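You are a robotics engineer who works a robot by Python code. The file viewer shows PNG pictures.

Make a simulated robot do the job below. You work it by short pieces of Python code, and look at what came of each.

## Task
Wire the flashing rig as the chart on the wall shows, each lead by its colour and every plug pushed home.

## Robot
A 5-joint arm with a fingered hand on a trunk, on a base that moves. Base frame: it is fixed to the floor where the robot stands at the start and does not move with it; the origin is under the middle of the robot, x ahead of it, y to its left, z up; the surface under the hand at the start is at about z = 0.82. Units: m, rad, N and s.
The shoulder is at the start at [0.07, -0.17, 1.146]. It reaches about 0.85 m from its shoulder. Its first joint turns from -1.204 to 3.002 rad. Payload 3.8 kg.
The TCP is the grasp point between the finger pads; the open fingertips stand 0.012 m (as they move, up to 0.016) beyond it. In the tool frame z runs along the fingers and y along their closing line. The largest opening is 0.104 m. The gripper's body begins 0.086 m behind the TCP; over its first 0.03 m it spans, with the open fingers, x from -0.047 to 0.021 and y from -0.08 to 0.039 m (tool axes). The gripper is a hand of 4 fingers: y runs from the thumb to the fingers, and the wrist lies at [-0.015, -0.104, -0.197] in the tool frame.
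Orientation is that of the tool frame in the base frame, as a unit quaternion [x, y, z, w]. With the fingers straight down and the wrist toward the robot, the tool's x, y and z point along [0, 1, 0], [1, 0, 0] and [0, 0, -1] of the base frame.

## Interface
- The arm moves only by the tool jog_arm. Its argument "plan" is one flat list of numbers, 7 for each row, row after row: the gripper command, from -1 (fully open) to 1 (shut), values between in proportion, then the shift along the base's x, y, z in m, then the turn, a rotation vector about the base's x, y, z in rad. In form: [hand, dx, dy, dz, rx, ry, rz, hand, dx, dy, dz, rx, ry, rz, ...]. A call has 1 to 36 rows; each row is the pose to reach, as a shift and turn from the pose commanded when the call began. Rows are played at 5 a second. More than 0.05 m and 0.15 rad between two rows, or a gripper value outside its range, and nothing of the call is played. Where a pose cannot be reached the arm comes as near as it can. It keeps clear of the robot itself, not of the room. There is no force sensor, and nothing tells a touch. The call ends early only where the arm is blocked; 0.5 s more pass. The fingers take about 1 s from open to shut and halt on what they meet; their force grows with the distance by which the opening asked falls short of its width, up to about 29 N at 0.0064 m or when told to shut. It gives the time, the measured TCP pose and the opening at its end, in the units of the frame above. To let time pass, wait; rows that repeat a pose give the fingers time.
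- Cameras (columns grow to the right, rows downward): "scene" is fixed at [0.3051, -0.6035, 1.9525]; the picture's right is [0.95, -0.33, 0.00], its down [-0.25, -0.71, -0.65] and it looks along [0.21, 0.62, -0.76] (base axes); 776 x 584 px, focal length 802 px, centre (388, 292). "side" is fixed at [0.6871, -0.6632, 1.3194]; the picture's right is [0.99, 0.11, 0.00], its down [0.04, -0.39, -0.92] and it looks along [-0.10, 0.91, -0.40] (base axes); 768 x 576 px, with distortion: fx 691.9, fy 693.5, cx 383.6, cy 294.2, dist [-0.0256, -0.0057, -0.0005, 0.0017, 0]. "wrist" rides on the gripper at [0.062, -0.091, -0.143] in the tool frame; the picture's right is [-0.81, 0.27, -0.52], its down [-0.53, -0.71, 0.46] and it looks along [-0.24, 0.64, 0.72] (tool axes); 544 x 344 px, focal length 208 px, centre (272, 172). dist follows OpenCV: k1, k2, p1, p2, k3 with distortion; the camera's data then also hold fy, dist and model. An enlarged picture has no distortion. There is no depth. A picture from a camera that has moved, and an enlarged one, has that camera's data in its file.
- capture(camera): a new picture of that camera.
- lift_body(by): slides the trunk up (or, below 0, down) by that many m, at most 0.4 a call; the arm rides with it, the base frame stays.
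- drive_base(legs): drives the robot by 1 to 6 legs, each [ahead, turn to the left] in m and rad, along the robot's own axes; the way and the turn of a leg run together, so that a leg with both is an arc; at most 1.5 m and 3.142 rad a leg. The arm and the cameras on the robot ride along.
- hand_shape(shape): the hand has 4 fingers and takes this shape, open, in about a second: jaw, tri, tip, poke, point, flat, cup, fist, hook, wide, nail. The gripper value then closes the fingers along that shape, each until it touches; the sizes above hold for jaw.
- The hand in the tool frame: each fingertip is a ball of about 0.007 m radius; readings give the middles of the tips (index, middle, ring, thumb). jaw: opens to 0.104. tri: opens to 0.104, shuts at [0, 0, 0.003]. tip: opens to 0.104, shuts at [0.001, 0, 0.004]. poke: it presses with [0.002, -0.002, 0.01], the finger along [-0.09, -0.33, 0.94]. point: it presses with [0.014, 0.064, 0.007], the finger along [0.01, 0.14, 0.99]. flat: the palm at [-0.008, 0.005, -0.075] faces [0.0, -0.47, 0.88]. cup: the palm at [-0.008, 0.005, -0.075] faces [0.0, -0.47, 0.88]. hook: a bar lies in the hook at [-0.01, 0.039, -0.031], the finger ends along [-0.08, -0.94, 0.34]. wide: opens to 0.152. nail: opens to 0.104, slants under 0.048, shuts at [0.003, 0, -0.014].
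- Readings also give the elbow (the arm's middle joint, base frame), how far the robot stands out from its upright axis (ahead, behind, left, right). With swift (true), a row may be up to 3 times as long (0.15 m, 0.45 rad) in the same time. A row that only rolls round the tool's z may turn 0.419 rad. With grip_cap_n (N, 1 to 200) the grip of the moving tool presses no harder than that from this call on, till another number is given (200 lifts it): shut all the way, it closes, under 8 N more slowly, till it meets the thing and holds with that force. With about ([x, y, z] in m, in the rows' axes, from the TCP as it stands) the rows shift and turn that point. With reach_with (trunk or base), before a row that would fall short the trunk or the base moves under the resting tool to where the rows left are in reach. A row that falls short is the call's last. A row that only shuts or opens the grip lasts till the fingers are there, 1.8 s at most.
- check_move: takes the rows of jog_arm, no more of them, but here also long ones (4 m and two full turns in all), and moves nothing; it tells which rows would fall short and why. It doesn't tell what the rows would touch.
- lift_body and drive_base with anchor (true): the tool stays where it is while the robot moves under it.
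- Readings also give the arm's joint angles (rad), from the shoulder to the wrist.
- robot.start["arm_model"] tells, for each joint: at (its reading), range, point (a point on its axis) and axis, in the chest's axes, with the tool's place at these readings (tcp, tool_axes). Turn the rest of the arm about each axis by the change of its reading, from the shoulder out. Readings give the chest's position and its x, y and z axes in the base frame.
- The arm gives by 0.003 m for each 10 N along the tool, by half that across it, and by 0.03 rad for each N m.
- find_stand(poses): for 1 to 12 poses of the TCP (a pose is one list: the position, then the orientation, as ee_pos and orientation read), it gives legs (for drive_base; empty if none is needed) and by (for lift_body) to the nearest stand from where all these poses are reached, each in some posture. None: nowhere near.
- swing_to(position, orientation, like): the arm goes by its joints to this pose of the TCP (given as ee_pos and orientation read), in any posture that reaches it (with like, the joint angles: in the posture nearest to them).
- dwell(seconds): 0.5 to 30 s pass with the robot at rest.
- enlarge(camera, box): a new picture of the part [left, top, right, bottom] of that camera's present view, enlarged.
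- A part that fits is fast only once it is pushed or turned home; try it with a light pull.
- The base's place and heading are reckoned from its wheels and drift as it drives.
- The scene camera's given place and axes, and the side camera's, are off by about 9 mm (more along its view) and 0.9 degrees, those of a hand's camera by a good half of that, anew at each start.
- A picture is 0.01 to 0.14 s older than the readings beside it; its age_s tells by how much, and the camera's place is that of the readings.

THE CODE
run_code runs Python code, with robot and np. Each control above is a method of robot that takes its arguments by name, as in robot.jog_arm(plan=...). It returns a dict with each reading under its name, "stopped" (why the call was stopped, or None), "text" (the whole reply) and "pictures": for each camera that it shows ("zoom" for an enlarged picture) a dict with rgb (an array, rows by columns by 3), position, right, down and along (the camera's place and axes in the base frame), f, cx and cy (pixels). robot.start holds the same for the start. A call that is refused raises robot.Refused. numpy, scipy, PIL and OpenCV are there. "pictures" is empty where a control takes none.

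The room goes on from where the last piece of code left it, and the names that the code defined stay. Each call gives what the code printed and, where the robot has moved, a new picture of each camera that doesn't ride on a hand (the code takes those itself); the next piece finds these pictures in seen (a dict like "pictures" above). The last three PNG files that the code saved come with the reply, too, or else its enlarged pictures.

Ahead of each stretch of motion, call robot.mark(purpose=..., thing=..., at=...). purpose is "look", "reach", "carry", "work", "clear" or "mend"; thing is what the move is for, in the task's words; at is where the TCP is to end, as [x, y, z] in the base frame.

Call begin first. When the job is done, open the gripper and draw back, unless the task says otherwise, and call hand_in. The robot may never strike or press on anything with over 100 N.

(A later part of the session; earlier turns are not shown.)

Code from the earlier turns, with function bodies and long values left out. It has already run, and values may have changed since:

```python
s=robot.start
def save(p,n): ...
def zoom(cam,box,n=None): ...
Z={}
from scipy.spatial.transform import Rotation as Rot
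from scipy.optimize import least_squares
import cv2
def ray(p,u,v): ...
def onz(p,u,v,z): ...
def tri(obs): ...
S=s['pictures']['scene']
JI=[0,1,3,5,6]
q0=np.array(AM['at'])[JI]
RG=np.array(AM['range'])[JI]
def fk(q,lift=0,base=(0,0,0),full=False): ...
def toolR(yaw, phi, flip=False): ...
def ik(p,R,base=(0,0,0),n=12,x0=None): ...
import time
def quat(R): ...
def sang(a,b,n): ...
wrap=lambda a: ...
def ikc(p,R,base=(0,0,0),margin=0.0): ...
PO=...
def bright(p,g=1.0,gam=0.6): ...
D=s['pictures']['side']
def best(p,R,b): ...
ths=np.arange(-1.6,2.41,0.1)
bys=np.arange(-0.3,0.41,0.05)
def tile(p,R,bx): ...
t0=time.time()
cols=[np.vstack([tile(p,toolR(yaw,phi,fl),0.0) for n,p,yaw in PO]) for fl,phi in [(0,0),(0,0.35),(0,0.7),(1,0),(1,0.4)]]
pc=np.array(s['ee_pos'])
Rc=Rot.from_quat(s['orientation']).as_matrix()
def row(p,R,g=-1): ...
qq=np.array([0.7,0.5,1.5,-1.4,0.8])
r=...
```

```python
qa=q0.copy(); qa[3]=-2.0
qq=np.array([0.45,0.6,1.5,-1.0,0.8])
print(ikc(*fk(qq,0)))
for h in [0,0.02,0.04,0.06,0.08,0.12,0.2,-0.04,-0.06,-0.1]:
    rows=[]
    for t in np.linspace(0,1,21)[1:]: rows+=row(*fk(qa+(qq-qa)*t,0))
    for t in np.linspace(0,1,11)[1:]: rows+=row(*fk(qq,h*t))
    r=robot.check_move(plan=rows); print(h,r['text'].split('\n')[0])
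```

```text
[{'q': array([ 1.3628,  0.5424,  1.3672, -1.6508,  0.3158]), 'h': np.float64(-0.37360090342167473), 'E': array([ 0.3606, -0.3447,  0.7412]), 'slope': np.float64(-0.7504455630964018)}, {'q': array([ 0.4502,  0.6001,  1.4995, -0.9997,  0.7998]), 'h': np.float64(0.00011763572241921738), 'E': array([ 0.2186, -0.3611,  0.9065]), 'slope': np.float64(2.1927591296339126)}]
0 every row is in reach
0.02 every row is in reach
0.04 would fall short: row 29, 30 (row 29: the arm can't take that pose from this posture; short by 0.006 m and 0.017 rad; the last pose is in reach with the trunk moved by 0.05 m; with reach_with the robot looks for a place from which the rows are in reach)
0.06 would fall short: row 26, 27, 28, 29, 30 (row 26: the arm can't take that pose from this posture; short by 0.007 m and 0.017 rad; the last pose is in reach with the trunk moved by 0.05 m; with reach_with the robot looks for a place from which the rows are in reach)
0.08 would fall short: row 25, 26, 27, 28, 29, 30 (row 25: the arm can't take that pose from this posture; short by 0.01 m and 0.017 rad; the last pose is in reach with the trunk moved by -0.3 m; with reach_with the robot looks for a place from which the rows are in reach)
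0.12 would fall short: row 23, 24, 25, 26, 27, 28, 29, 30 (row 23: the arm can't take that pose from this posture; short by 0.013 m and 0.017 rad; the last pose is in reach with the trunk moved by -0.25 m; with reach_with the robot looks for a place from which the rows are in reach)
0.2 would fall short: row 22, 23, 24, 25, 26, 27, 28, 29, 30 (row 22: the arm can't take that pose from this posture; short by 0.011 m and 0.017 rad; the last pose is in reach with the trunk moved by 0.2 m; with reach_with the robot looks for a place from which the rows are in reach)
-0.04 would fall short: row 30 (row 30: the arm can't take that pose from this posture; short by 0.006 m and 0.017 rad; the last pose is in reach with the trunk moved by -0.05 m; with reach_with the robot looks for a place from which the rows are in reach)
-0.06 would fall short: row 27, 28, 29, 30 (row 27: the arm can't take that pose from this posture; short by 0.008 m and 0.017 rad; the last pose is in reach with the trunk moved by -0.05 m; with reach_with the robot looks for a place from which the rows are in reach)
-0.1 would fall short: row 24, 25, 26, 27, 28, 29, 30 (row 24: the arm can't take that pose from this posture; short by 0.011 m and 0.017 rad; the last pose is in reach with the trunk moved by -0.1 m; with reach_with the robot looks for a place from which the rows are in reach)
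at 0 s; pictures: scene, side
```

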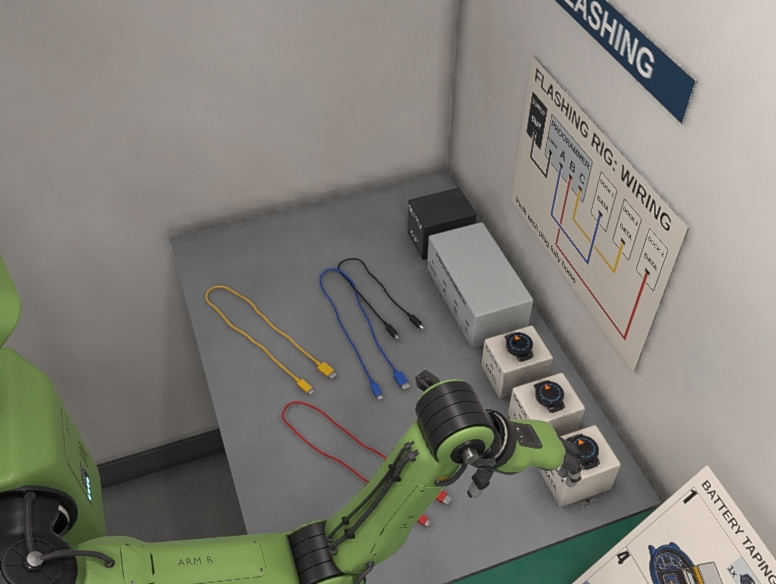

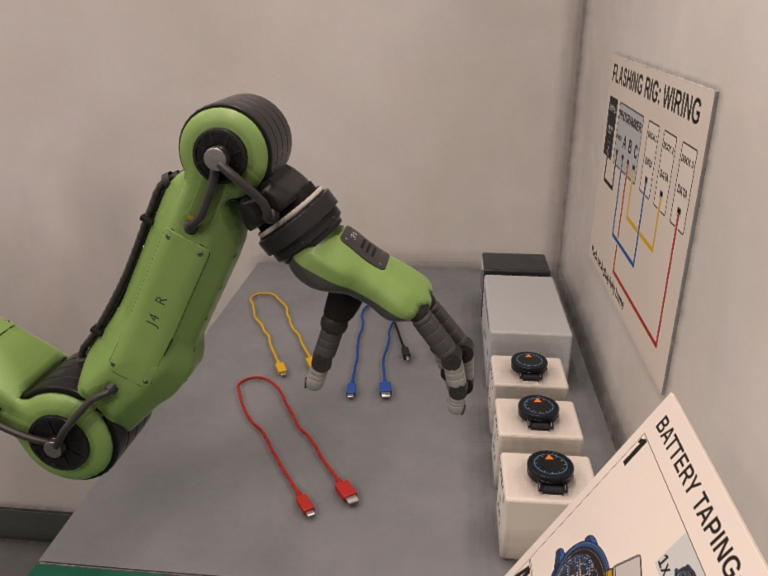

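```python
def ik5(p,R,h,base,qi,w=0.01):
    def f(x):
        a,b=fk(x,h,base); return np.r_[a-p,w*Rot.from_matrix(b@R.T).as_rotvec()]
    r=least_squares(f,np.clip(qi,RG[:,0]+1e-6,RG[:,1]-1e-6),bounds=(RG[:,0],RG[:,1]),xtol=1e-12,ftol=1e-12,gtol=1e-14)
    return r.x,r.fun[:3],r.fun[3:]/w
for h in [0.01,0.02,0.032,0.036,0.04]:
    print(h,ik5(*fk(qq,h),0,(0,0,0),qq)[1:])
# rough plug poses from scene camera (z=0.825), shifted by the mean camera disagreement
def pl(k,a,b):
    A=onz(Z[k],*a,0.828);B=onz(Z[k],*b,0.828); return (A+B)/2,np.arctan2(*(B-A)[[1,0]]),np.linalg.norm(B-A)
print('yelA',pl('s4',(215,180),(274,229))); print('yelC',pl('s4',(89,276),(143,325)))
print('bluA',pl('s4',(670,227),(712,291))); print('bluC',pl('s4',(526,290),(560,356)))
print('blkL',pl('s5',(285,272),(329,321))); print('blkR',pl('s5',(425,215),(474,259)))
print('redA',pl('d1',(430,190),(480,265))); print('redC',pl('d1',(188,270),(233,350)))
```

```text
0.01 (array([ 0.,  0., -0.]), array([-0.0042, -0.0014, -0.0051]))
0.02 (array([ 0.,  0., -0.]), array([-0.0083, -0.0025, -0.0102]))
0.032 (array([ 0.,  0., -0.]), array([-0.0131, -0.0037, -0.0162]))
0.036 (array([ 0.,  0., -0.]), array([-0.0146, -0.004 , -0.0182]))
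0.04 (array([ 0.,  0., -0.]), array([-0.0162, -0.0043, -0.0202]))
yelA (array([0.4649, 0.1875, 0.828 ]), np.float64(-1.098946109839855), np.float64(0.02472743510420599))
yelC (array([0.4214, 0.1675, 0.828 ]), np.float64(-1.1244275719426329), np.float64(0.023344343122728418))
bluA (array([0.5797, 0.128 , 0.828 ]), np.float64(-1.413482021671468), np.float64(0.024943308158186434))
bluC (array([0.533, 0.121, 0.828]), np.float64(-1.4877565211301373), np.float64(0.02429473720836011))
blkL (array([0.5992, 0.2325, 0.828 ]), np.float64(-1.2892431439535486), np.float64(0.022751578611594526))
blkR (array([0.6473, 0.24  , 0.828 ]), np.float64(-1.2009778368951283), np.float64(0.022330755075263622))
redA (array([ 0.5771, -0.0646,  0.828 ]), np.float64(-1.0046528070471659), np.float64(0.023355408059633615))
redC (array([ 0.5375, -0.0918,  0.828 ]), np.float64(-1.0071382218171612), np.float64(0.023536150553382512))
at 0 s; pictures: none, as the robot has not moved
```

```python
PK=dict(blkR=([0.655,0.24],-1.2),blkL=([0.607,0.232],-1.29),bluA=([0.588,0.128],-1.41),bluC=([0.541,0.121],-1.49),yelA=([0.473,0.187],-1.1),yelC=([0.43,0.167],-1.12),redA=([0.575,-0.065],-1.0),redC=([0.535,-0.09],-1.0))
SK=dict(SUP=0.42,PWR=0.33,A=0.28,B=0.23,C=0.18,D1=0.08,D2=-0.025,D3=-0.13)
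ALL=[(k,v[0]+[0.83],v[1]) for k,v in PK.items()]+[(k,[0.71,y,0.86],0) for k,y in SK.items()]
def best(p,R,b,m=0.1):
    o=[x for x in ikc(p,R,b,m) if x['E'][2]>0.95 and -0.15<x['h']<0.33]
    return max(o,key=lambda x:abs(x['slope'])) if o else None
res=[];t0=time.time()
for phi in [0.45,0.65]:
  for bx in [-0.15,-0.1,-0.05,0]:
    for by in [-0.15,-0.1,-0.05,0,0.05,0.1,0.15]:
      for th in np.arange(0.9,1.91,0.1):
        hs=[];miss=0
        for n,p,yaw in ALL:
            o=best(p,toolR(yaw,phi),(bx,by,th)); hs.append(o['h'] if o else np.nan); miss+=o is None
            if miss>2: break
        if miss<=2: res.append((miss,np.nanstd(hs),phi,bx,by,th,np.array(hs)))
res.sort(key=lambda r:(r[0],r[1]))
print(time.time()-t0,[a[0] for a in ALL])
for r in res[:45]: print(r[0],np.round(r[1:6],2),np.round(r[6],2))
```

```text
15.4976167678833 ['blkR', 'blkL', 'bluA', 'bluC', 'yelA', 'yelC', 'redA', 'redC', 'SUP', 'PWR', 'A', 'B', 'C', 'D1', 'D2', 'D3']
2 [ 0.07  0.65 -0.1   0.1   1.2 ] [ 0.07  0.06  0.17  0.17  0.08  0.07   nan   nan -0.09 -0.01  0.03  0.07  0.1   0.15  0.13 -0.03]
2 [ 0.08  0.65 -0.1   0.    1.4 ] [ 0.08  0.09  0.2   0.2   0.11  0.09   nan   nan -0.09 -0.    0.04  0.08  0.12  0.18  0.18  0.08]
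2 [ 0.08  0.45  0.   -0.05  1.6 ] [0.26 0.25 0.31 0.29 0.17 0.13  nan  nan 0.03 0.11 0.15 0.2  0.24 0.29 0.28 0.22]
2 [ 0.08  0.45 -0.05  0.05  1.4 ] [0.25 0.24 0.29 0.28 0.17 0.13  nan  nan 0.   0.07 0.11 0.15 0.18 0.21 0.19 0.06]
2 [ 0.08  0.65 -0.05  0.05  1.5 ] [0.21 0.21 0.27 0.27 0.15 0.12  nan  nan 0.05 0.13 0.19 0.24 0.26 0.26 0.21 0.  ]
2 [ 0.08  0.45 -0.05  0.    1.5 ] [ 0.25  0.25  0.3   0.3   0.19  0.16   nan   nan -0.01  0.07  0.11  0.15  0.18  0.22  0.2   0.1 ]
2 [ 0.09  0.45 -0.05  0.1   1.3 ] [ 0.24  0.22  0.27  0.26  0.15  0.12   nan   nan  0.    0.07  0.11  0.14  0.17  0.19  0.16 -0.02]
2 [ 0.09  0.45 -0.05 -0.05  1.6 ] [ 0.25  0.26  0.32  0.32  0.21  0.18   nan   nan -0.03  0.06  0.11  0.15  0.18  0.23  0.21  0.13]
2 [ 0.1   0.65 -0.1  -0.15  1.8 ] [ 0.07  0.13  0.24  0.27  0.23  0.23  0.25   nan   nan -0.05  0.02  0.08  0.13  0.17  0.16 -0.  ]
at 0 s; pictures: none, as the robot has not moved
```

```python
def crop(p,box,k=4,gam=1.0):
    a=p['rgb'] if isinstance(p,dict) else p
    a=a[box[1]:box[3],box[0]:box[2]]
    a=(255*(a/255.)**gam).astype(np.uint8)
    return cv2.resize(a,None,fx=k,fy=k,interpolation=cv2.INTER_CUBIC)
save(np.hstack([crop(Z['d1'],[140,220,300,420],4,0.8),crop(Z['d1'],[380,150,540,350],4,0.8)]),'a.png')
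save(np.hstack([crop(Z['d2'],[195,310,305,460],4,0.7),crop(Z['d2'],[400,310,510,460],4,0.7),crop(Z['d2'],[520,100,630,250],4,0.6)]),'b.png')
save(crop(Z['s5'],[240,180,520,380],4,0.6),'c.png')
```

```text
at 0 s; pictures: a.png, b.png, c.png
```

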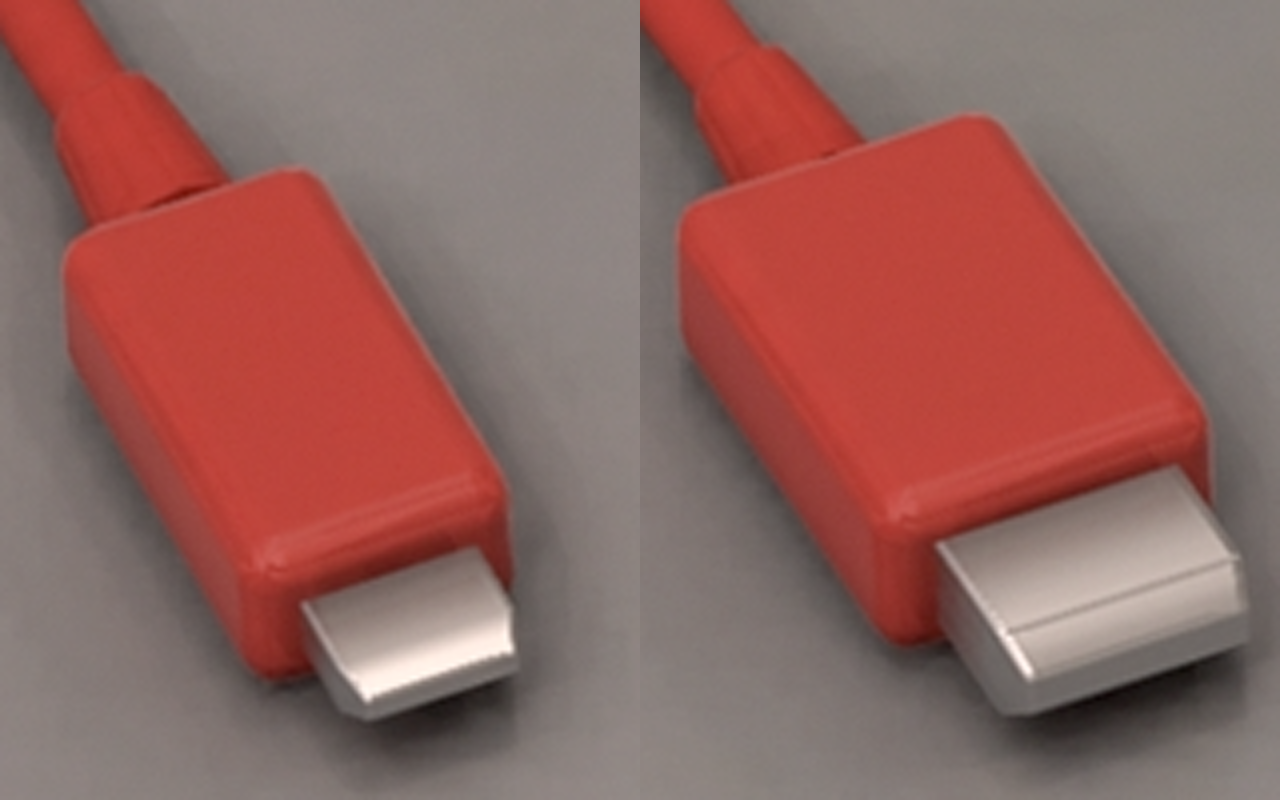

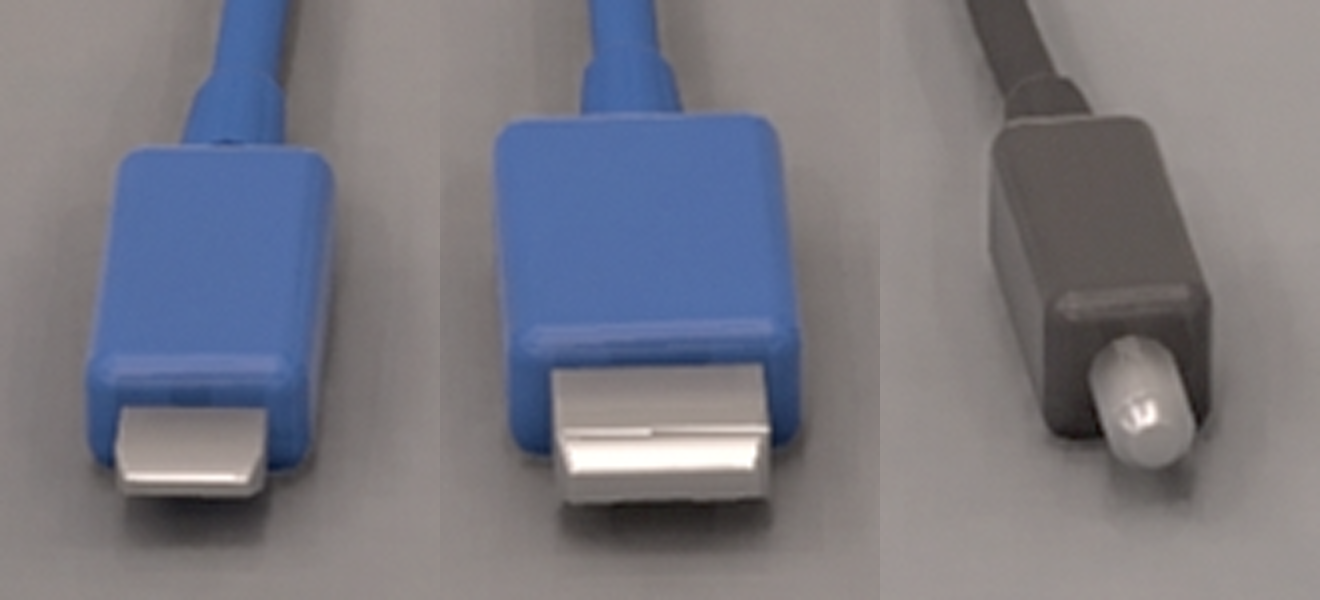

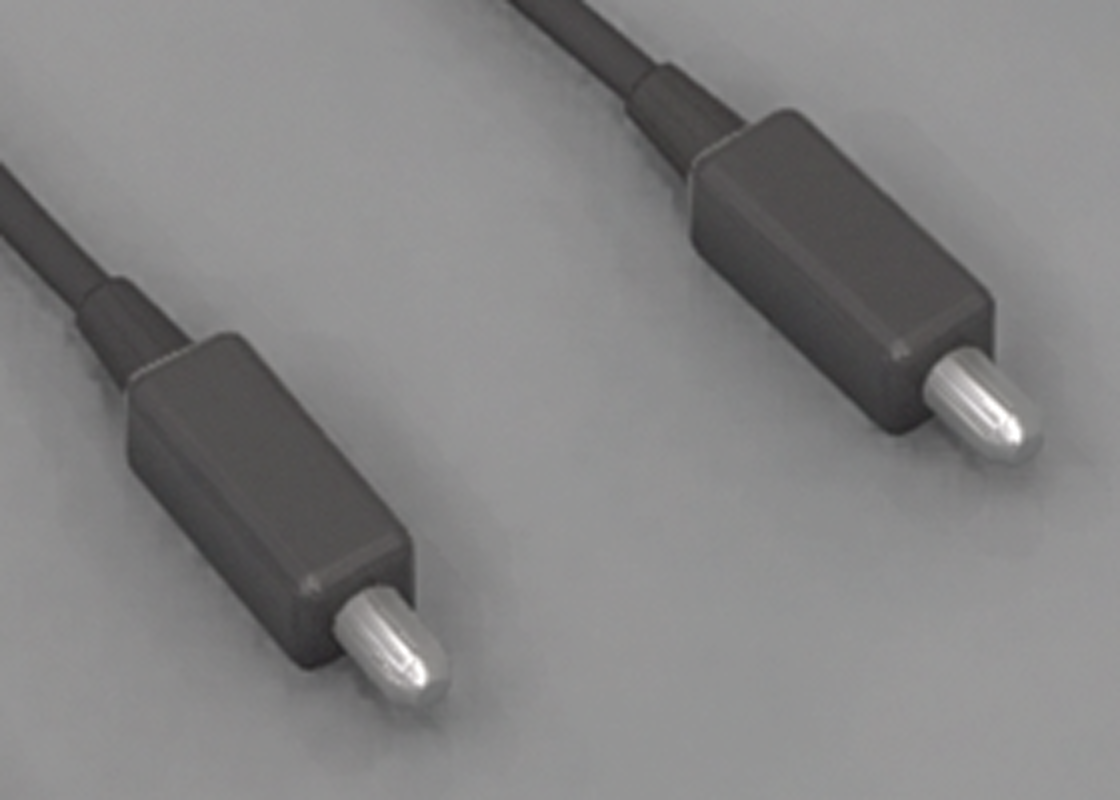

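```python
from scipy.spatial import ConvexHull
from scipy.ndimage import map_coordinates, gaussian_filter
def proj(p,X):
    d=np.atleast_2d(X)-p['position']; z=d@p['along']; x=d@p['right']/z; y=d@p['down']/z
    if p.get('dist') is not None:
        k1,k2,p1,p2,k3=p['dist'];r2=x*x+y*y;g=1+k1*r2+k2*r2*r2+k3*r2**3
        x,y=x*g+2*p1*x*y+p2*(r2+2*x*x),y*g+p1*(r2+2*y*y)+2*p2*x*y
    return np.c_[p['cx']+p['f']*x,p['cy']+p.get('fy',p['f'])*y]
def fib(n):
    i=np.arange(n)+.5;z=1-2*i/n;a=np.pi*(1+5**.5)*i;r=np.sqrt(1-z*z);return np.c_[r*np.cos(a),r*np.sin(a),z]
SP=np.vstack([fib(120)]+[np.c_[np.cos(a),np.sin(a),0*a][:,o] for a in [np.linspace(0,2*np.pi,24,endpoint=False)] for o in ([0,1,2],[2,0,1],[1,2,0])])
def rbox(c,half,r):
    out=[]
    for sg in [(a,b,d) for a in(1,-1) for b in(1,-1) for d in(1,-1)]:
        sg=np.array(sg);m=(SP*sg>=-1e-9).all(1); out.append(np.array(c)+sg*(np.array(half)-r)+r*SP[m])
    return np.vstack(out)
def ring(x,r,n=20): a=np.linspace(0,2*np.pi,n,endpoint=False); return np.c_[x+0*a,r*np.cos(a),r*np.sin(a)]
def rect(x,w,h): return np.array([[x,a*w/2,b*h/2] for a in(1,-1) for b in(1,-1)])
DIM=dict(A=dict(L=.024,W=.016,H=.009,r=.0014,nl=.009,nw=.012,nh=.0045,cl=.003,cw=.0007,ch=.0008),
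         C=dict(L=.024,W=.012,H=.008,r=.0014,nl=.0065,nw=.0083,nh=.0026,cl=.0025,cw=.0007,ch=.0007),
         K=dict(L=.022,W=.010,H=.010,r=.0012,nl=.0095,nw=.0055,nh=.0055,cl=.003,cw=.0014,ch=.0014))
def parts(t,d=None):
    d=d or DIM[t]
    body=rbox([-d['L']/2,0,0],[d['L']/2,d['W']/2,d['H']/2],d['r'])
    if t=='K': nose=np.vstack([ring(0,d['nw']/2),ring(d['nl']-d['cl'],d['nw']/2),ring(d['nl'],d['nw']/2-d['cw'])])
    else: nose=np.vstack([rect(0,d['nw'],d['nh']),rect(d['nl']-d['cl'],d['nw'],d['nh']),rect(d['nl'],d['nw']-2*d['cw'],d['nh']-2*d['ch'])])
    boot=np.vstack([ring(-d['L'],.0034),ring(-d['L']-.0095,.0024)])
    return [body,nose,boot]
def hull2(uv): return ConvexHull(uv).vertices
def inside(poly,pts,m=0):
    c=poly.astype(np.float32).reshape(-1,1,2); return np.array([cv2.pointPolygonTest(c,(float(x),float(y)),True)>-m for x,y in pts],bool)
def samples(p,PW,use=(0,1),occ=(),step=3,pad=2):
    UV=[proj(p,v) for v in PW];HI=[hull2(u) for u in UV];out=[]
    OC=[u[hull2(u)] for u in [proj(p,v) for v in occ]]
    for k in use:
        h=HI[k];P=UV[k][h];Q=np.roll(P,-1,0);ln=np.linalg.norm(Q-P,axis=1);cs=np.r_[0,np.cumsum(ln)]
        ss=np.arange(0,cs[-1],step);i=np.searchsorted(cs,ss,'right')-1;t=(ss-cs[i])/ln[i]
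        uv=P[i]+(Q-P)[i]*t[:,None];e=(Q-P)[i]/ln[i,None];n=np.c_[e[:,1],-e[:,0]]
        if ((uv-P.mean(0))*n).sum()<0:n=-n
        ok=(uv[:,0]>6)&(uv[:,1]>6)&(uv[:,0]<p['rgb'].shape[1]-7)&(uv[:,1]<p['rgb'].shape[0]-7)
        for j in range(len(PW)):
            if j!=k: ok&=~inside(UV[j][HI[j]],uv,pad)
        for o in OC: ok&=~inside(o,uv,pad)
        out.append((k,h[i][ok],np.roll(h,-1)[i][ok],t[ok],uv[ok],n[ok]))
    return out
def findedge(p,uv,n,rad,sig=0.8):
    if '_f' not in p: p['_f']=gaussian_filter(np.sqrt(p['rgb'].astype(np.float32)/255),(sig,sig,0))
    im=p['_f'];ts=np.arange(-rad-1,rad+1.01,0.25)
    g=0
    for off in (-1,0,1):
        X=uv[:,None]+n[:,None]*ts[None,:,None]+off*np.c_[-n[:,1],n[:,0]][:,None]
        g=g+np.stack([map_coordinates(im[...,c],[X[...,1],X[...,0]],order=1,mode='nearest') for c in range(3)],-1)/3
    d=g[:,8:]-g[:,:-8];tt=ts[4:-4]
    m=np.sqrt(((d-d.mean(-1,keepdims=True))**2).sum(-1)*3+d.mean(-1)**2*3)
    mw=m*np.exp(-0.5*(tt/(rad*0.9))**2)
    i=mw.argmax(1); r=np.arange(len(i))
    for _ in range(4):
        i=np.clip(i,1,len(tt)-2); i=i+(m[r,i+1]>m[r,i])-(m[r,i-1]>m[r,i])*1
    i=np.clip(i,1,len(tt)-2)
    return uv+n*tt[i][:,None],m[r,i]
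def fitmodel(x0,model,views,prior=None,rads=(8,5,3,3),use=(0,1),minm=0.05,verbose=False):
    # model(x,i)-> (camera dict, list of world vertex sets, occluders) for view i
    x=np.array(x0,float)
    for rad in rads:
        OB=[]
        for i in range(len(views)):
            p,PW,occ=model(x,i)
            for k,a,b,t,uv,n in samples(p,PW,use,occ):
                if len(a)==0: continue
                e,m=findedge(views[i],uv,n,rad);g=m>minm
                OB.append((i,k,a[g],b[g],t[g],e[g],n[g],np.clip(m[g]/0.15,0,1)))
        def f(x):
            M=[model(x,i) for i in range(len(views))];r=[]
            for i,k,a,b,t,e,n,w in OB:
                p,PW,_=M[i];A=proj(p,PW[k][a]);B=proj(p,PW[k][b]); r.append(w*((A+(B-A)*t[:,None]-e)*n).sum(1))
            if prior is not None: r.append(prior(x))
            return np.concatenate(r)
        r=least_squares(f,x,loss='soft_l1' if rad>4 else 'cauchy',f_scale=0.7,x_scale='jac',diff_step=None,max_nfev=30);x=r.x
    if verbose: print('n',[(o[0],o[1],len(o[2])) for o in OB],'med',np.median(np.abs(r.fun)).round(2))
    fitmodel.OB=OB; fitmodel.J=r.jac
    return x
def overlay(p,PW,k=4,m=25,gam=0.7,extra=(),size=None,pts=None):
    UV=[proj(p,v) for v in PW];al=np.vstack(UV);H,W=p['rgb'].shape[:2]
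    c=(al.min(0)+al.max(0))/2; hw=size/2 if size else (al.max(0)-al.min(0)).max()/2+m
    if size is None or k is None: k=500/(2*hw)
    M=np.array([[k,0,-(c[0]-hw)*k],[0,k,-(c[1]-hw)*k]]);N=int(round(2*hw*k))
    im=cv2.warpAffine((255*(p['rgb']/255.)**gam).astype(np.uint8),M,(N,N),flags=cv2.INTER_CUBIC)
    for u,col in [(u,(0,255,0)) for u in UV]+[(proj(p,v),(255,0,255)) for v in extra]:
        q=u[hull2(u)]*k+M[:,2]; cv2.polylines(im,[np.round(q*16).astype(np.int32)],True,col,1,cv2.LINE_AA,4)
    if pts is not None:
        for q in pts*k+M[:,2]: cv2.circle(im,tuple(int(v) for v in q),1,(255,255,0),-1)
    return im
def place(P,pos,R): return [v@R.T+pos for v in P]
Rz=lambda a:Rot.from_euler('z',a).as_matrix()
ims=[]
for nm,t,k,c,yaw in [('redA','A','d1',(.5771,-.0646),-1.005),('redC','C','d1',(.5375,-.0918),-1.007),('yelA','A','s4',(.4649,.1875),-1.099),('yelC','C','s4',(.4214,.1675),-1.124),('blkL','K','s5',(.5992,.2325),-1.289),('blkR','K','s5',(.6473,.24),-1.2)]:
    p=Z[k];d0=DIM[t]
    def model(x,i):
        d=dict(d0,L=x[3],W=x[4],H=x[5],nl=x[6],nw=x[7],nh=x[8]); return p,place(parts(t,d),np.array([x[0],x[1],0.82+x[5]/2]),Rz(x[2])),()
    x0=[c[0]+.012*np.cos(yaw),c[1]+.012*np.sin(yaw),yaw,d0['L'],d0['W'],d0['H'],d0['nl'],d0['nw'],d0['nh']]
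    x=fitmodel(x0,model,[p],prior=lambda x:(x[3:]-x0[3:])/0.002,rads=(10,6,4,3,3))
    print(nm,x[:3],x[3:]*1000); ims.append(overlay(p,model(x,0)[1]))
save(np.vstack([np.hstack(ims[:3]),np.hstack(ims[3:])]),'a.png')
```

```text
redA [ 0.5839 -0.0749 -0.9861] [24.8206 16.3655  8.5702  8.7226 11.7759  4.7519]
redC [ 0.5441 -0.101  -0.9829] [24.5928 12.3765  7.7178  6.5746  8.1617 -0.482 ]
yelA [ 0.4704  0.1773 -1.1021] [24.9753 16.458   8.5657  9.2031 11.9558  2.6895]
yelC [ 0.4272  0.1568 -1.1028] [24.8685 12.39    7.7928  6.3822  8.5073  0.7406]
blkL [ 0.602   0.2196 -1.3169] [24.8178 10.3686 10.4332  8.1453  2.0385  5.5   ]
blkR [ 0.6512  0.2266 -1.2248] [24.7887 10.2834 10.4999  8.1796  1.7907  5.5   ]
at 0 s; pictures: a.png
```

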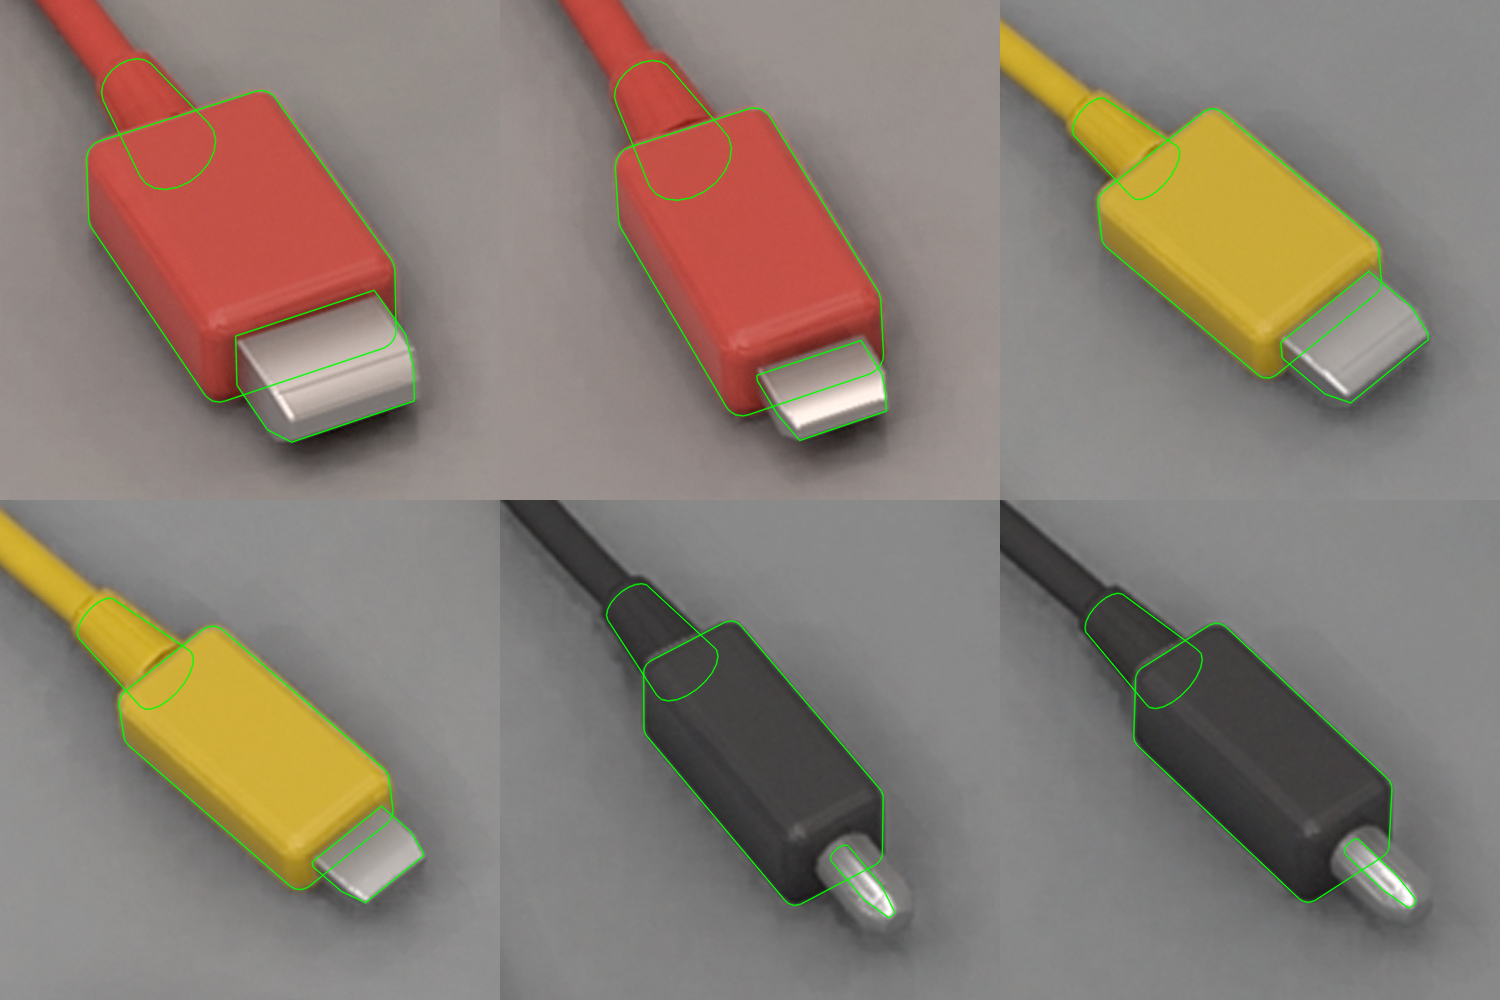

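```python
DIM['A'].update(L=.0245,W=.0162,H=.0083,nl=.009); DIM['C'].update(L=.0245,W=.0122,H=.0075); DIM['K'].update(L=.0245,W=.0102,H=.0102,nl=.009)
# keep start views for calibration
Z['hs']=zoom('side',[285,270,490,424]); Z['hc']=zoom('scene',[455,420,600,529])
robot.mark(purpose='reach',thing='black lead plug',at=[0.655,0.24,0.83])
r=robot.hand_shape(shape='tip'); print(r['text'])
Z['ts']=zoom('side',[275,215,505,425],'a.png'); Z['tc']=zoom('scene',[455,400,610,515],'b.png')
Z['tw']=robot.capture(camera='wrist')['pictures']['wrist']; save(crop(Z['tw'],[150,60,500,344],3,0.6),'c.png')
```

```text
t: 0.9
ee_pos: [0.6361, -0.1606, 1.0284]
orientation: [0.709, 0.706, -0.004, 0.003]
finger_gap: 0.1032
shape: tip
fingertips: [[0.0014, 0.0575, 0.0032], [-0.0093, -0.0041, -0.0415], [-0.0244, -0.0072, -0.0494], [-0.0006, -0.059, 0.0024]]
joint angles: [1.004, 0.01, 0.0, 1.653, 0.0, -2.011, -0.003]
elbow: [0.3727, -0.172, 0.9877]
trunk travel left (down, up): [-0.598, 0.342]
robot x, y, heading: [0.0016, -0.0001, -0.0]
stands out: [0.702, 0.272, 0.309, 0.309]
chest position: [-0.0012, 0.0003, 1.1457]
chest axes: [[1.0, 0.0, 0.0], [0.0, 1.0, 0.0001], [0.0, -0.0001, 1.0]]
at 1 s; pictures: scene, side, a.png, b.png, c.png
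```

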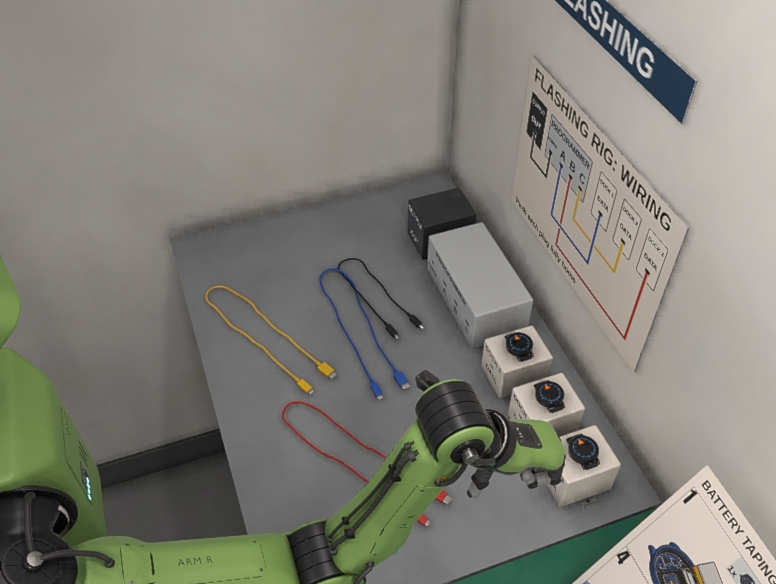

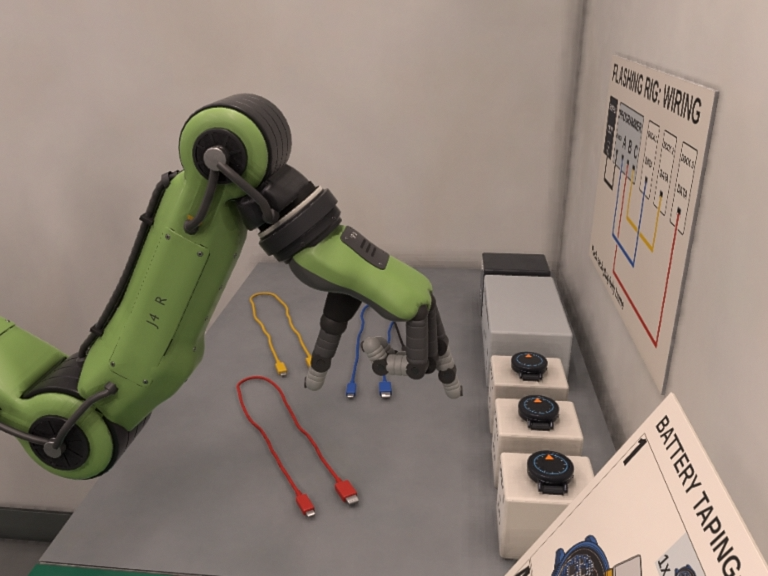

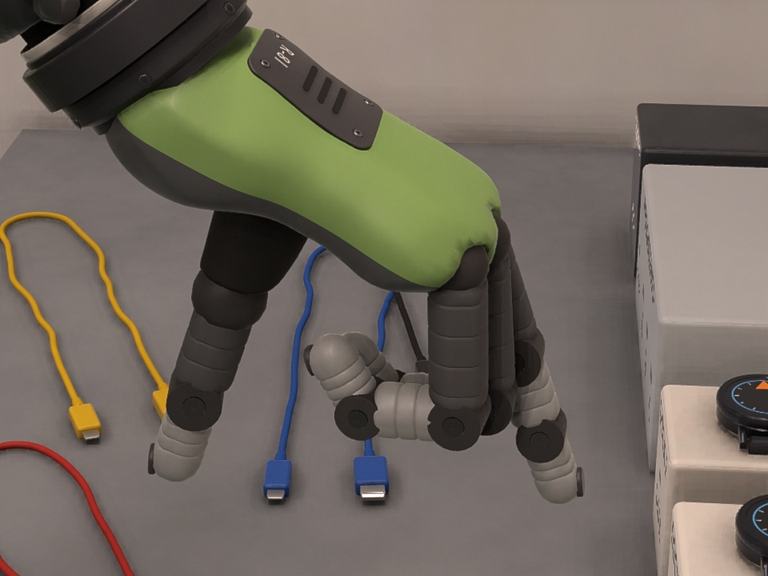

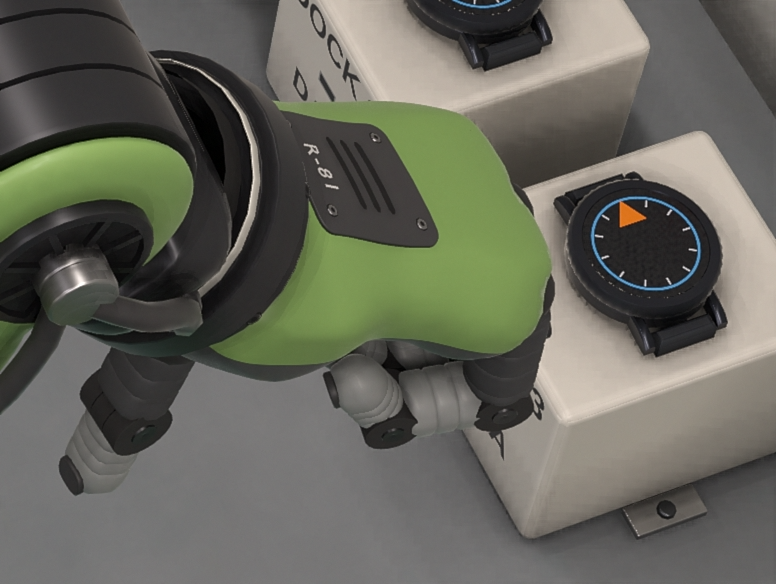

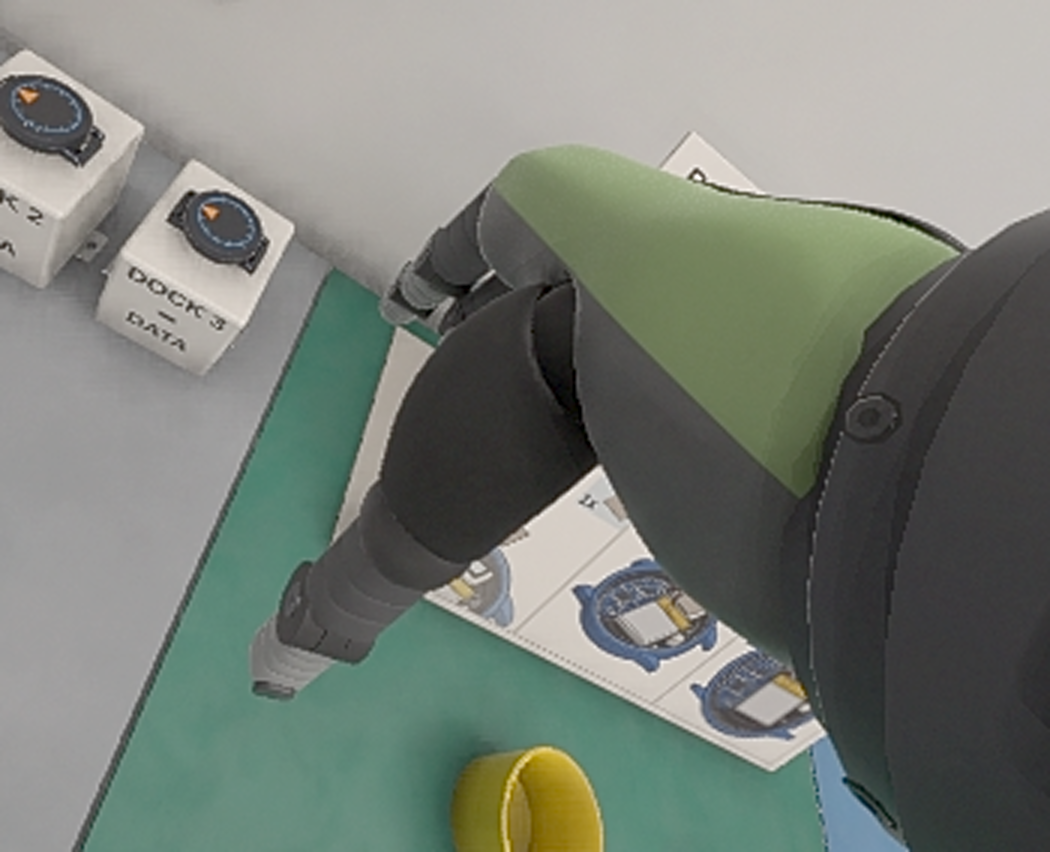

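```python
AD={n:(p,y) for n,p,y in ALL}
def scan(names,phis,bxs,bys,ths):
    res=[]
    for phi in phis:
      for bx in bxs:
        for by in bys:
          for th in ths:
            os_=[]
            for n in names:
                p,yaw=AD[n];o=best(p,toolR(yaw,phi),(bx,by,th),0.08)
                if o is None:break
                os_.append(o)
            else:
                hs=np.array([o['h'] for o in os_]);res.append((np.abs(np.diff(hs)).sum(),phi,bx,by,th,hs,min(abs(o['slope']) for o in os_),min(np.minimum(o['q']-RG[:,0],RG[:,1]-o['q']).min() for o in os_)))
    res.sort(key=lambda r:r[0]);return res
G1=['blkR','SUP','blkL','PWR','bluA','A','bluC','D1','yelA','C','yelC','D2'];G2=['redA','B','redC','D3']
for G in (G1,G2):
    res=scan(G,[0.55,0.65,0.75],[-0.15,-0.12,-0.09,-0.06],np.arange(-0.3,0.21,0.05),np.arange(0.8,1.91,0.1))
    print(G,len(res))
    for r in res[:22]: print(np.round(r[:5],2),np.round(r[5],2),np.round(r[6:],2))
```

```text
['blkR', 'SUP', 'blkL', 'PWR', 'bluA', 'A', 'bluC', 'D1', 'yelA', 'C', 'yelC', 'D2'] 66
[ 0.85  0.75 -0.09  0.2   1.1 ] [ 0.07 -0.05  0.07  0.03  0.16  0.07  0.16  0.16  0.07  0.14  0.06  0.09] [0.36 0.14]
[ 0.87  0.75 -0.09  0.1   1.5 ] [0.2  0.06 0.21 0.17 0.27 0.21 0.27 0.19 0.17 0.23 0.14 0.08] [0.31 0.08]
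[ 0.93  0.75 -0.12  0.15  1.2 ] [ 0.07 -0.07  0.08  0.01  0.17  0.05  0.18  0.14  0.1   0.12  0.08  0.06] [0.29 0.1 ]
[ 0.94  0.75 -0.09  0.1   1.4 ] [0.15 0.01 0.16 0.11 0.23 0.16 0.23 0.21 0.13 0.22 0.11 0.14] [0.42 0.16]
[ 0.94  0.75 -0.09  0.05  1.6 ] [0.21 0.05 0.22 0.16 0.28 0.21 0.29 0.2  0.19 0.23 0.17 0.09] [0.32 0.09]
[ 0.96  0.75 -0.09  0.15  1.2 ] [ 0.08 -0.04  0.08  0.04  0.17  0.09  0.17  0.19  0.08  0.17  0.06  0.13] [0.42 0.12]
[ 0.96  0.75 -0.12  0.2   1.1 ] [ 0.06 -0.09  0.06 -0.01  0.16  0.03  0.16  0.1   0.09  0.1   0.08  0.  ] [0.19 0.1 ]
[ 0.98  0.65 -0.09  0.2   1.  ] [ 0.06 -0.12  0.04 -0.03  0.15  0.01  0.15  0.1   0.07  0.07  0.05  0.06] [0.38 0.13]
[ 1.02  0.65 -0.09  0.15  1.1 ] [ 0.06 -0.09  0.05 -0.02  0.16  0.02  0.16  0.13  0.07  0.1   0.05  0.11] [0.44 0.15]
[ 1.03  0.75 -0.12  0.15  1.3 ] [ 0.14 -0.02  0.14  0.06  0.21  0.11  0.22  0.15  0.13  0.16  0.12  0.03] [0.26 0.13]
[ 1.04  0.65 -0.09  0.2   1.1 ] [ 0.13 -0.05  0.12  0.02  0.19  0.06  0.19  0.13  0.1   0.12  0.09  0.06] [0.3 0.2]
[ 1.05  0.75 -0.12  0.1   1.4 ] [ 0.15 -0.02  0.16  0.07  0.23  0.12  0.24  0.16  0.15  0.18  0.13  0.07] [0.32 0.18]
[ 1.05  0.65 -0.09  0.15  1.2 ] [ 0.14 -0.04  0.13  0.04  0.21  0.08  0.21  0.16  0.11  0.14  0.09  0.11] [0.38 0.2 ]
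[ 1.06  0.75 -0.12  0.2   1.2 ] [ 0.13 -0.03  0.13  0.05  0.2   0.09  0.21  0.12  0.12  0.14  0.11 -0.05] [0.13 0.16]
[ 1.07  0.65 -0.09  0.1   1.2 ] [ 0.07 -0.08  0.06 -0.    0.17  0.04  0.17  0.16  0.08  0.12  0.06  0.15] [0.49 0.11]
[ 1.09  0.65 -0.06  0.15  1.2 ] [ 0.13 -0.01  0.13  0.07  0.2   0.11  0.19  0.21  0.09  0.18  0.06  0.16] [0.47 0.09]
[ 1.12  0.65 -0.09  0.1   1.3 ] [ 0.14 -0.03  0.14  0.05  0.22  0.09  0.22  0.19  0.12  0.16  0.1   0.14] [0.41 0.15]
[ 1.12  0.55 -0.06  0.2   1.1 ] [ 0.18 -0.02  0.16  0.05  0.22  0.09  0.21  0.15  0.11  0.14  0.09  0.1 ] [0.38 0.1 ]
[ 1.12  0.65 -0.09  0.1   1.4 ] [0.2  0.01 0.2  0.09 0.26 0.14 0.26 0.19 0.16 0.2  0.14 0.11] [0.39 0.08]
[ 1.13  0.75 -0.12 -0.05  1.6 ] [ 0.08 -0.1   0.11  0.01  0.22  0.06  0.24  0.18  0.16  0.16  0.15  0.15] [0.29 0.09]
[ 1.13  0.65 -0.09  0.05  1.3 ] [ 0.08 -0.07  0.08  0.    0.19  0.05  0.19  0.18  0.09  0.13  0.07  0.17] [0.5  0.08]
[ 1.14  0.65 -0.12  0.1   1.2 ] [ 0.06 -0.12  0.06 -0.04  0.17  0.    0.18  0.11  0.1   0.08  0.08  0.09] [0.38 0.25]
['redA', 'B', 'redC', 'D3'] 135
[ 0.32  0.75 -0.09 -0.15  1.6 ] [0.21 0.04 0.19 0.19] [0.53 0.1 ]
[ 0.36  0.65 -0.06 -0.2   1.7 ] [0.25 0.06 0.22 0.23] [0.57 0.13]
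[ 0.37  0.75 -0.09 -0.1   1.4 ] [0.17 0.01 0.16 0.21] [0.54 0.09]
[ 0.37  0.65 -0.06 -0.2   1.8 ] [0.26 0.09 0.23 0.19] [0.52 0.11]
[ 0.39  0.65 -0.06 -0.15  1.5 ] [0.2  0.03 0.18 0.24] [0.58 0.12]
[ 0.39  0.65 -0.09 -0.15  1.6 ] [0.23 0.04 0.2  0.18] [0.48 0.08]
[ 0.41  0.65 -0.09 -0.15  1.5 ] [0.22 0.   0.2  0.2 ] [0.51 0.15]
[ 0.41  0.65 -0.06 -0.1   1.3 ] [ 0.17 -0.01  0.15  0.23] [0.59 0.11]
[ 0.42  0.75 -0.06 -0.2   1.2 ] [ 0.03 -0.1   0.04  0.18] [0.53 0.11]
[ 0.42  0.75 -0.12 -0.1   1.4 ] [ 0.18 -0.03  0.17  0.16] [0.46 0.14]
[ 0.42  0.75 -0.09 -0.05  1.2 ] [ 0.14 -0.05  0.13  0.19] [0.54 0.08]
[ 0.42  0.75 -0.06 -0.1   1.3 ] [ 0.14 -0.01  0.13  0.25] [0.6  0.16]
[ 0.44  0.75 -0.09 -0.1   1.3 ] [ 0.15 -0.04  0.14  0.21] [0.55 0.23]
[ 0.44  0.75 -0.06 -0.15  1.4 ] [ 0.16 -0.01  0.15  0.26] [0.62 0.24]
[ 0.44  0.65 -0.09 -0.1   1.3 ] [ 0.18 -0.04  0.16  0.19] [0.54 0.2 ]
[ 0.44  0.65 -0.06 -0.15  1.4 ] [ 0.18 -0.    0.17  0.25] [0.59 0.23]
[ 0.44  0.75 -0.12 -0.05  1.2 ] [ 0.15 -0.08  0.14  0.14] [0.48 0.19]
[ 0.45  0.55 -0.06 -0.2   1.6 ] [0.25 0.02 0.22 0.23] [0.55 0.17]
[ 0.45  0.65 -0.06 -0.05  1.1 ] [ 0.13 -0.07  0.12  0.18] [0.6  0.14]
[ 0.45  0.75 -0.06 -0.05  1.1 ] [ 0.1  -0.07  0.1   0.2 ] [0.59 0.21]
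[ 0.45  0.55 -0.06 -0.15  1.4 ] [ 0.21 -0.01  0.18  0.22] [0.59 0.21]
[ 0.45  0.75 -0.06 -0.1   1.2 ] [ 0.11 -0.05  0.11  0.23] [0.59 0.29]
at 1 s; pictures: none, as the robot has not moved
```

```python
S1=(-0.086,0.113,1.38)
for phi in (0.65,0.72):
  for n in G1:
    p,yaw=AD[n];o=best(p,toolR(yaw,phi),S1,0.03)
    print(phi,n,None if o is None else (o['q'].round(2),round(o['h'],3),o['E'].round(2),round(o['slope'],2)))
ST={}
def upd(r):
    ST['r']=r;ST['p']=np.array(r['ee_pos']);ST['R']=Rot.from_quat(r['orientation']).as_matrix()
    ST['q']=np.array(r['joint angles'])[JI];ST['h']=r['chest position'][2]-1.1457
    ax=np.array(r['chest axes']);ST['base']=(r['chest position'][0]+0.0012*ax[0][0],r['chest position'][1]+0.0012*ax[0][1],np.arctan2(ax[0][1],ax[0][0]))
    return r
upd(r)
for qt in ([0.95,0.75,1.5,-1.5,0.0],[0.8,0.8,1.6,-1.6,0.0],[0.7,0.9,1.6,-1.5,-0.1],[0.8,0.9,1.5,-1.4,-0.3]):
    qt=np.array(qt); print(qt,fk(qt,0.18)[0],fk(qt,0.18,S1,True)[0],fk(qt,0.18,S1,True)[2][2:4],fk(qt,0.18,S1)[1][:,2])
```

```text
0.65 blkR (array([-0.09,  0.87,  1.05, -1.08,  0.81]), np.float64(0.197), array([0.35, 0.11, 1.12]), np.float64(1.05))
0.65 SUP (array([-0.83,  1.77,  1.17,  0.03,  1.21]), np.float64(0.021), array([0.43, 0.16, 1.19]), np.float64(0.62))
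0.65 blkL (array([-0.19,  0.86,  1.24, -1.28,  0.95]), np.float64(0.2), array([0.34, 0.09, 1.12]), np.float64(1.07))
0.65 PWR (array([-0.71,  1.46,  1.12,  0.07,  0.87]), np.float64(0.1), array([0.42, 0.08, 1.2 ]), np.float64(0.57))
0.65 bluA (array([-0.37,  0.82,  1.14, -1.14,  1.16]), np.float64(0.258), array([0.33, 0.05, 1.18]), np.float64(1.28))
0.65 A (array([-0.64,  1.3 ,  1.02,  0.17,  0.7 ]), np.float64(0.143), array([0.41, 0.06, 1.2 ]), np.float64(0.55))
0.65 bluC (array([-0.44,  0.79,  1.3 , -1.3 ,  1.26]), np.float64(0.259), array([0.32, 0.03, 1.18]), np.float64(1.29))
0.65 D1 (array([-0.52,  1.04,  0.33,  0.81,  0.42]), np.float64(0.197), array([0.37, 0.04, 1.18]), np.float64(0.52))
0.65 yelA (array([-0.75,  1.02,  1.98, -1.54,  1.3 ]), np.float64(0.153), array([ 0.36, -0.  ,  1.15]), np.float64(1.23))
0.65 C (array([-0.55,  1.1 ,  0.7 ,  0.46,  0.49]), np.float64(0.201), array([0.38, 0.04, 1.2 ]), np.float64(0.55))
0.65 yelC (array([-0.87,  1.06,  2.17, -1.68,  1.42]), np.float64(0.129), array([ 0.36, -0.01,  1.15]), np.float64(1.1))
0.65 D2 (array([ 2.6 ,  2.06,  0.11, -1.26, -2.67]), np.float64(0.113), array([ 0.37, -0.01,  1.14]), np.float64(0.39))
0.72 blkR (array([-0.11,  0.91,  1.15, -1.2 ,  0.79]), np.float64(0.168), array([0.36, 0.1 , 1.1 ]), np.float64(0.97))
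0.72 SUP (array([-0.79,  1.74,  1.22, -0.07,  1.13]), np.float64(0.02), array([0.43, 0.15, 1.19]), np.float64(0.63))
0.72 blkL (array([-0.2 ,  0.89,  1.32, -1.39,  0.91]), np.float64(0.171), array([0.35, 0.09, 1.1 ]), np.float64(0.97))
0.72 PWR (array([-0.63,  1.38,  1.15,  0.  ,  0.73]), np.float64(0.109), array([0.42, 0.07, 1.19]), np.float64(0.53))
0.72 bluA (array([-0.38,  0.84,  1.2 , -1.25,  1.12]), np.float64(0.237), array([0.33, 0.05, 1.16]), np.float64(1.19))
0.72 A (array([-0.55,  1.21,  1.  ,  0.12,  0.54]), np.float64(0.161), array([0.4 , 0.05, 1.19]), np.float64(0.51))
0.72 bluC (array([-0.44,  0.81,  1.34, -1.4 ,  1.22]), np.float64(0.24), array([0.32, 0.03, 1.16]), np.float64(1.21))
0.72 D1 (array([-0.43,  1.  ,  0.24,  0.83,  0.3 ]), np.float64(0.209), array([0.36, 0.05, 1.17]), np.float64(0.54))
0.72 yelA (array([-0.73,  1.03,  2.01, -1.64,  1.25]), np.float64(0.135), array([0.36, 0.  , 1.13]), np.float64(1.13))
0.72 C (array([-0.45,  1.03,  0.62,  0.46,  0.34]), np.float64(0.22), array([0.37, 0.05, 1.19]), np.float64(0.55))
0.72 yelC (array([-0.84,  1.06,  2.2 , -1.78,  1.35]), np.float64(0.113), array([ 0.36, -0.01,  1.12]), np.float64(1.01))
0.72 D2 (array([ 2.68,  2.09,  0.16, -1.25, -2.78]), np.float64(0.129), array([ 0.36, -0.01,  1.14]), np.float64(0.41))
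Traceback (most recent call last):
  File "code19", line 13, in <module>
    upd(r)
    ~~~^^^
  File "code19", line 9, in upd
    ST['r']=r;ST['p']=np.array(r['ee_pos']);ST['R']=Rot.from_quat(r['orientation']).as_matrix()
                               ~^^^^^^^^^^
TypeError: tuple indices must be integers or slices, not str
at 1 s; pictures: none, as the robot has not moved
```

```python
S1=(-0.09,0.088,1.38)
def camof(p,R):
    w=s['pictures']['wrist'];return p+R@np.array([0.062,-0.091,-0.143])
for qt in ([0.3,0.6,1.5,-1.5,0.5],[0.2,0.7,1.6,-1.5,0.6],[0.15,0.75,1.5,-1.4,0.65],[0.1,0.8,1.45,-1.3,0.7]):
    qt=np.array(qt);p,R,pts=fk(qt,0.18,S1,True); print(qt,fk(qt,0.18)[0],p,pts[2],pts[3],R[:,2],R[:,1])
    print('  path',np.array([fk(q0+(qt-q0)*t,0.18)[0] for t in (0.25,0.5,0.75)]).round(2).tolist())
for n in G1:
    p,yaw=AD[n];o=best(p,toolR(yaw,0.68),S1,0.03)
    print(n,None if o is None else (o['q'].round(2),round(o['h'],3)))
```

```text
[ 0.3  0.6  1.5 -1.5  0.5] [ 0.4974 -0.4889  0.9137] [0.4844 0.4836 0.9137] [0.299  0.1973 1.0669] [0.3796 0.4671 1.1107] [ 0.1596 -0.2972 -0.9414] [ 0.7866  0.6145 -0.0606]
  path [[0.63, -0.24, 1.11], [0.6, -0.32, 1.03], [0.56, -0.41, 0.96]]
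[ 0.2  0.7  1.6 -1.5  0.6] [ 0.4716 -0.5199  0.9317] [0.5099 0.4524 0.9317] [0.3198 0.1622 1.0773] [0.3867 0.4362 1.1177] [ 0.2346 -0.284  -0.9297] [0.8132 0.5814 0.0276]
  path [[0.63, -0.25, 1.11], [0.59, -0.34, 1.03], [0.53, -0.44, 0.96]]
[ 0.15  0.75  1.5  -1.4   0.65] [ 0.45   -0.5612  0.9088] [0.5464 0.4234 0.9088] [0.3295 0.1458 1.0847] [0.4164 0.4172 1.0907] [ 0.2525 -0.3169 -0.9142] [0.8371 0.5455 0.0422]
  path [[0.63, -0.26, 1.1], [0.59, -0.36, 1.0], [0.52, -0.46, 0.94]]
[ 0.1   0.8   1.45 -1.3   0.7 ] [ 0.4374 -0.5931  0.9015] [0.5753 0.405  0.9015] [0.3389 0.1305 1.0935] [0.4369 0.3976 1.0771] [ 0.2929 -0.3077 -0.9053] [0.8373 0.5398 0.0875]
  path [[0.63, -0.27, 1.09], [0.58, -0.38, 0.99], [0.51, -0.49, 0.93]]
blkR (array([-0.03,  0.89,  1.1 , -1.19,  0.75]), np.float64(0.164))
SUP (array([-0.86,  1.86,  1.15,  0.01,  1.28]), np.float64(-0.003))
blkL (array([-0.12,  0.88,  1.29, -1.38,  0.88]), np.float64(0.167))
PWR (array([-0.72,  1.53,  1.16,  0.02,  0.92]), np.float64(0.075))
bluA (array([-0.31,  0.83,  1.18, -1.24,  1.1 ]), np.float64(0.238))
A (array([-0.65,  1.35,  1.07,  0.1 ,  0.74]), np.float64(0.122))
bluC (array([-0.38,  0.8 ,  1.33, -1.39,  1.2 ]), np.float64(0.241))
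D1 (array([-0.49,  1.04,  0.39,  0.72,  0.39]), np.float64(0.205))
yelA (array([-0.64,  0.99,  1.98, -1.62,  1.18]), np.float64(0.139))
C (array([-0.53,  1.12,  0.76,  0.38,  0.48]), np.float64(0.194))
yelC (array([-0.74,  1.02,  2.16, -1.76,  1.29]), np.float64(0.118))
D2 None
at 1 s; pictures: none, as the robot has not moved
```

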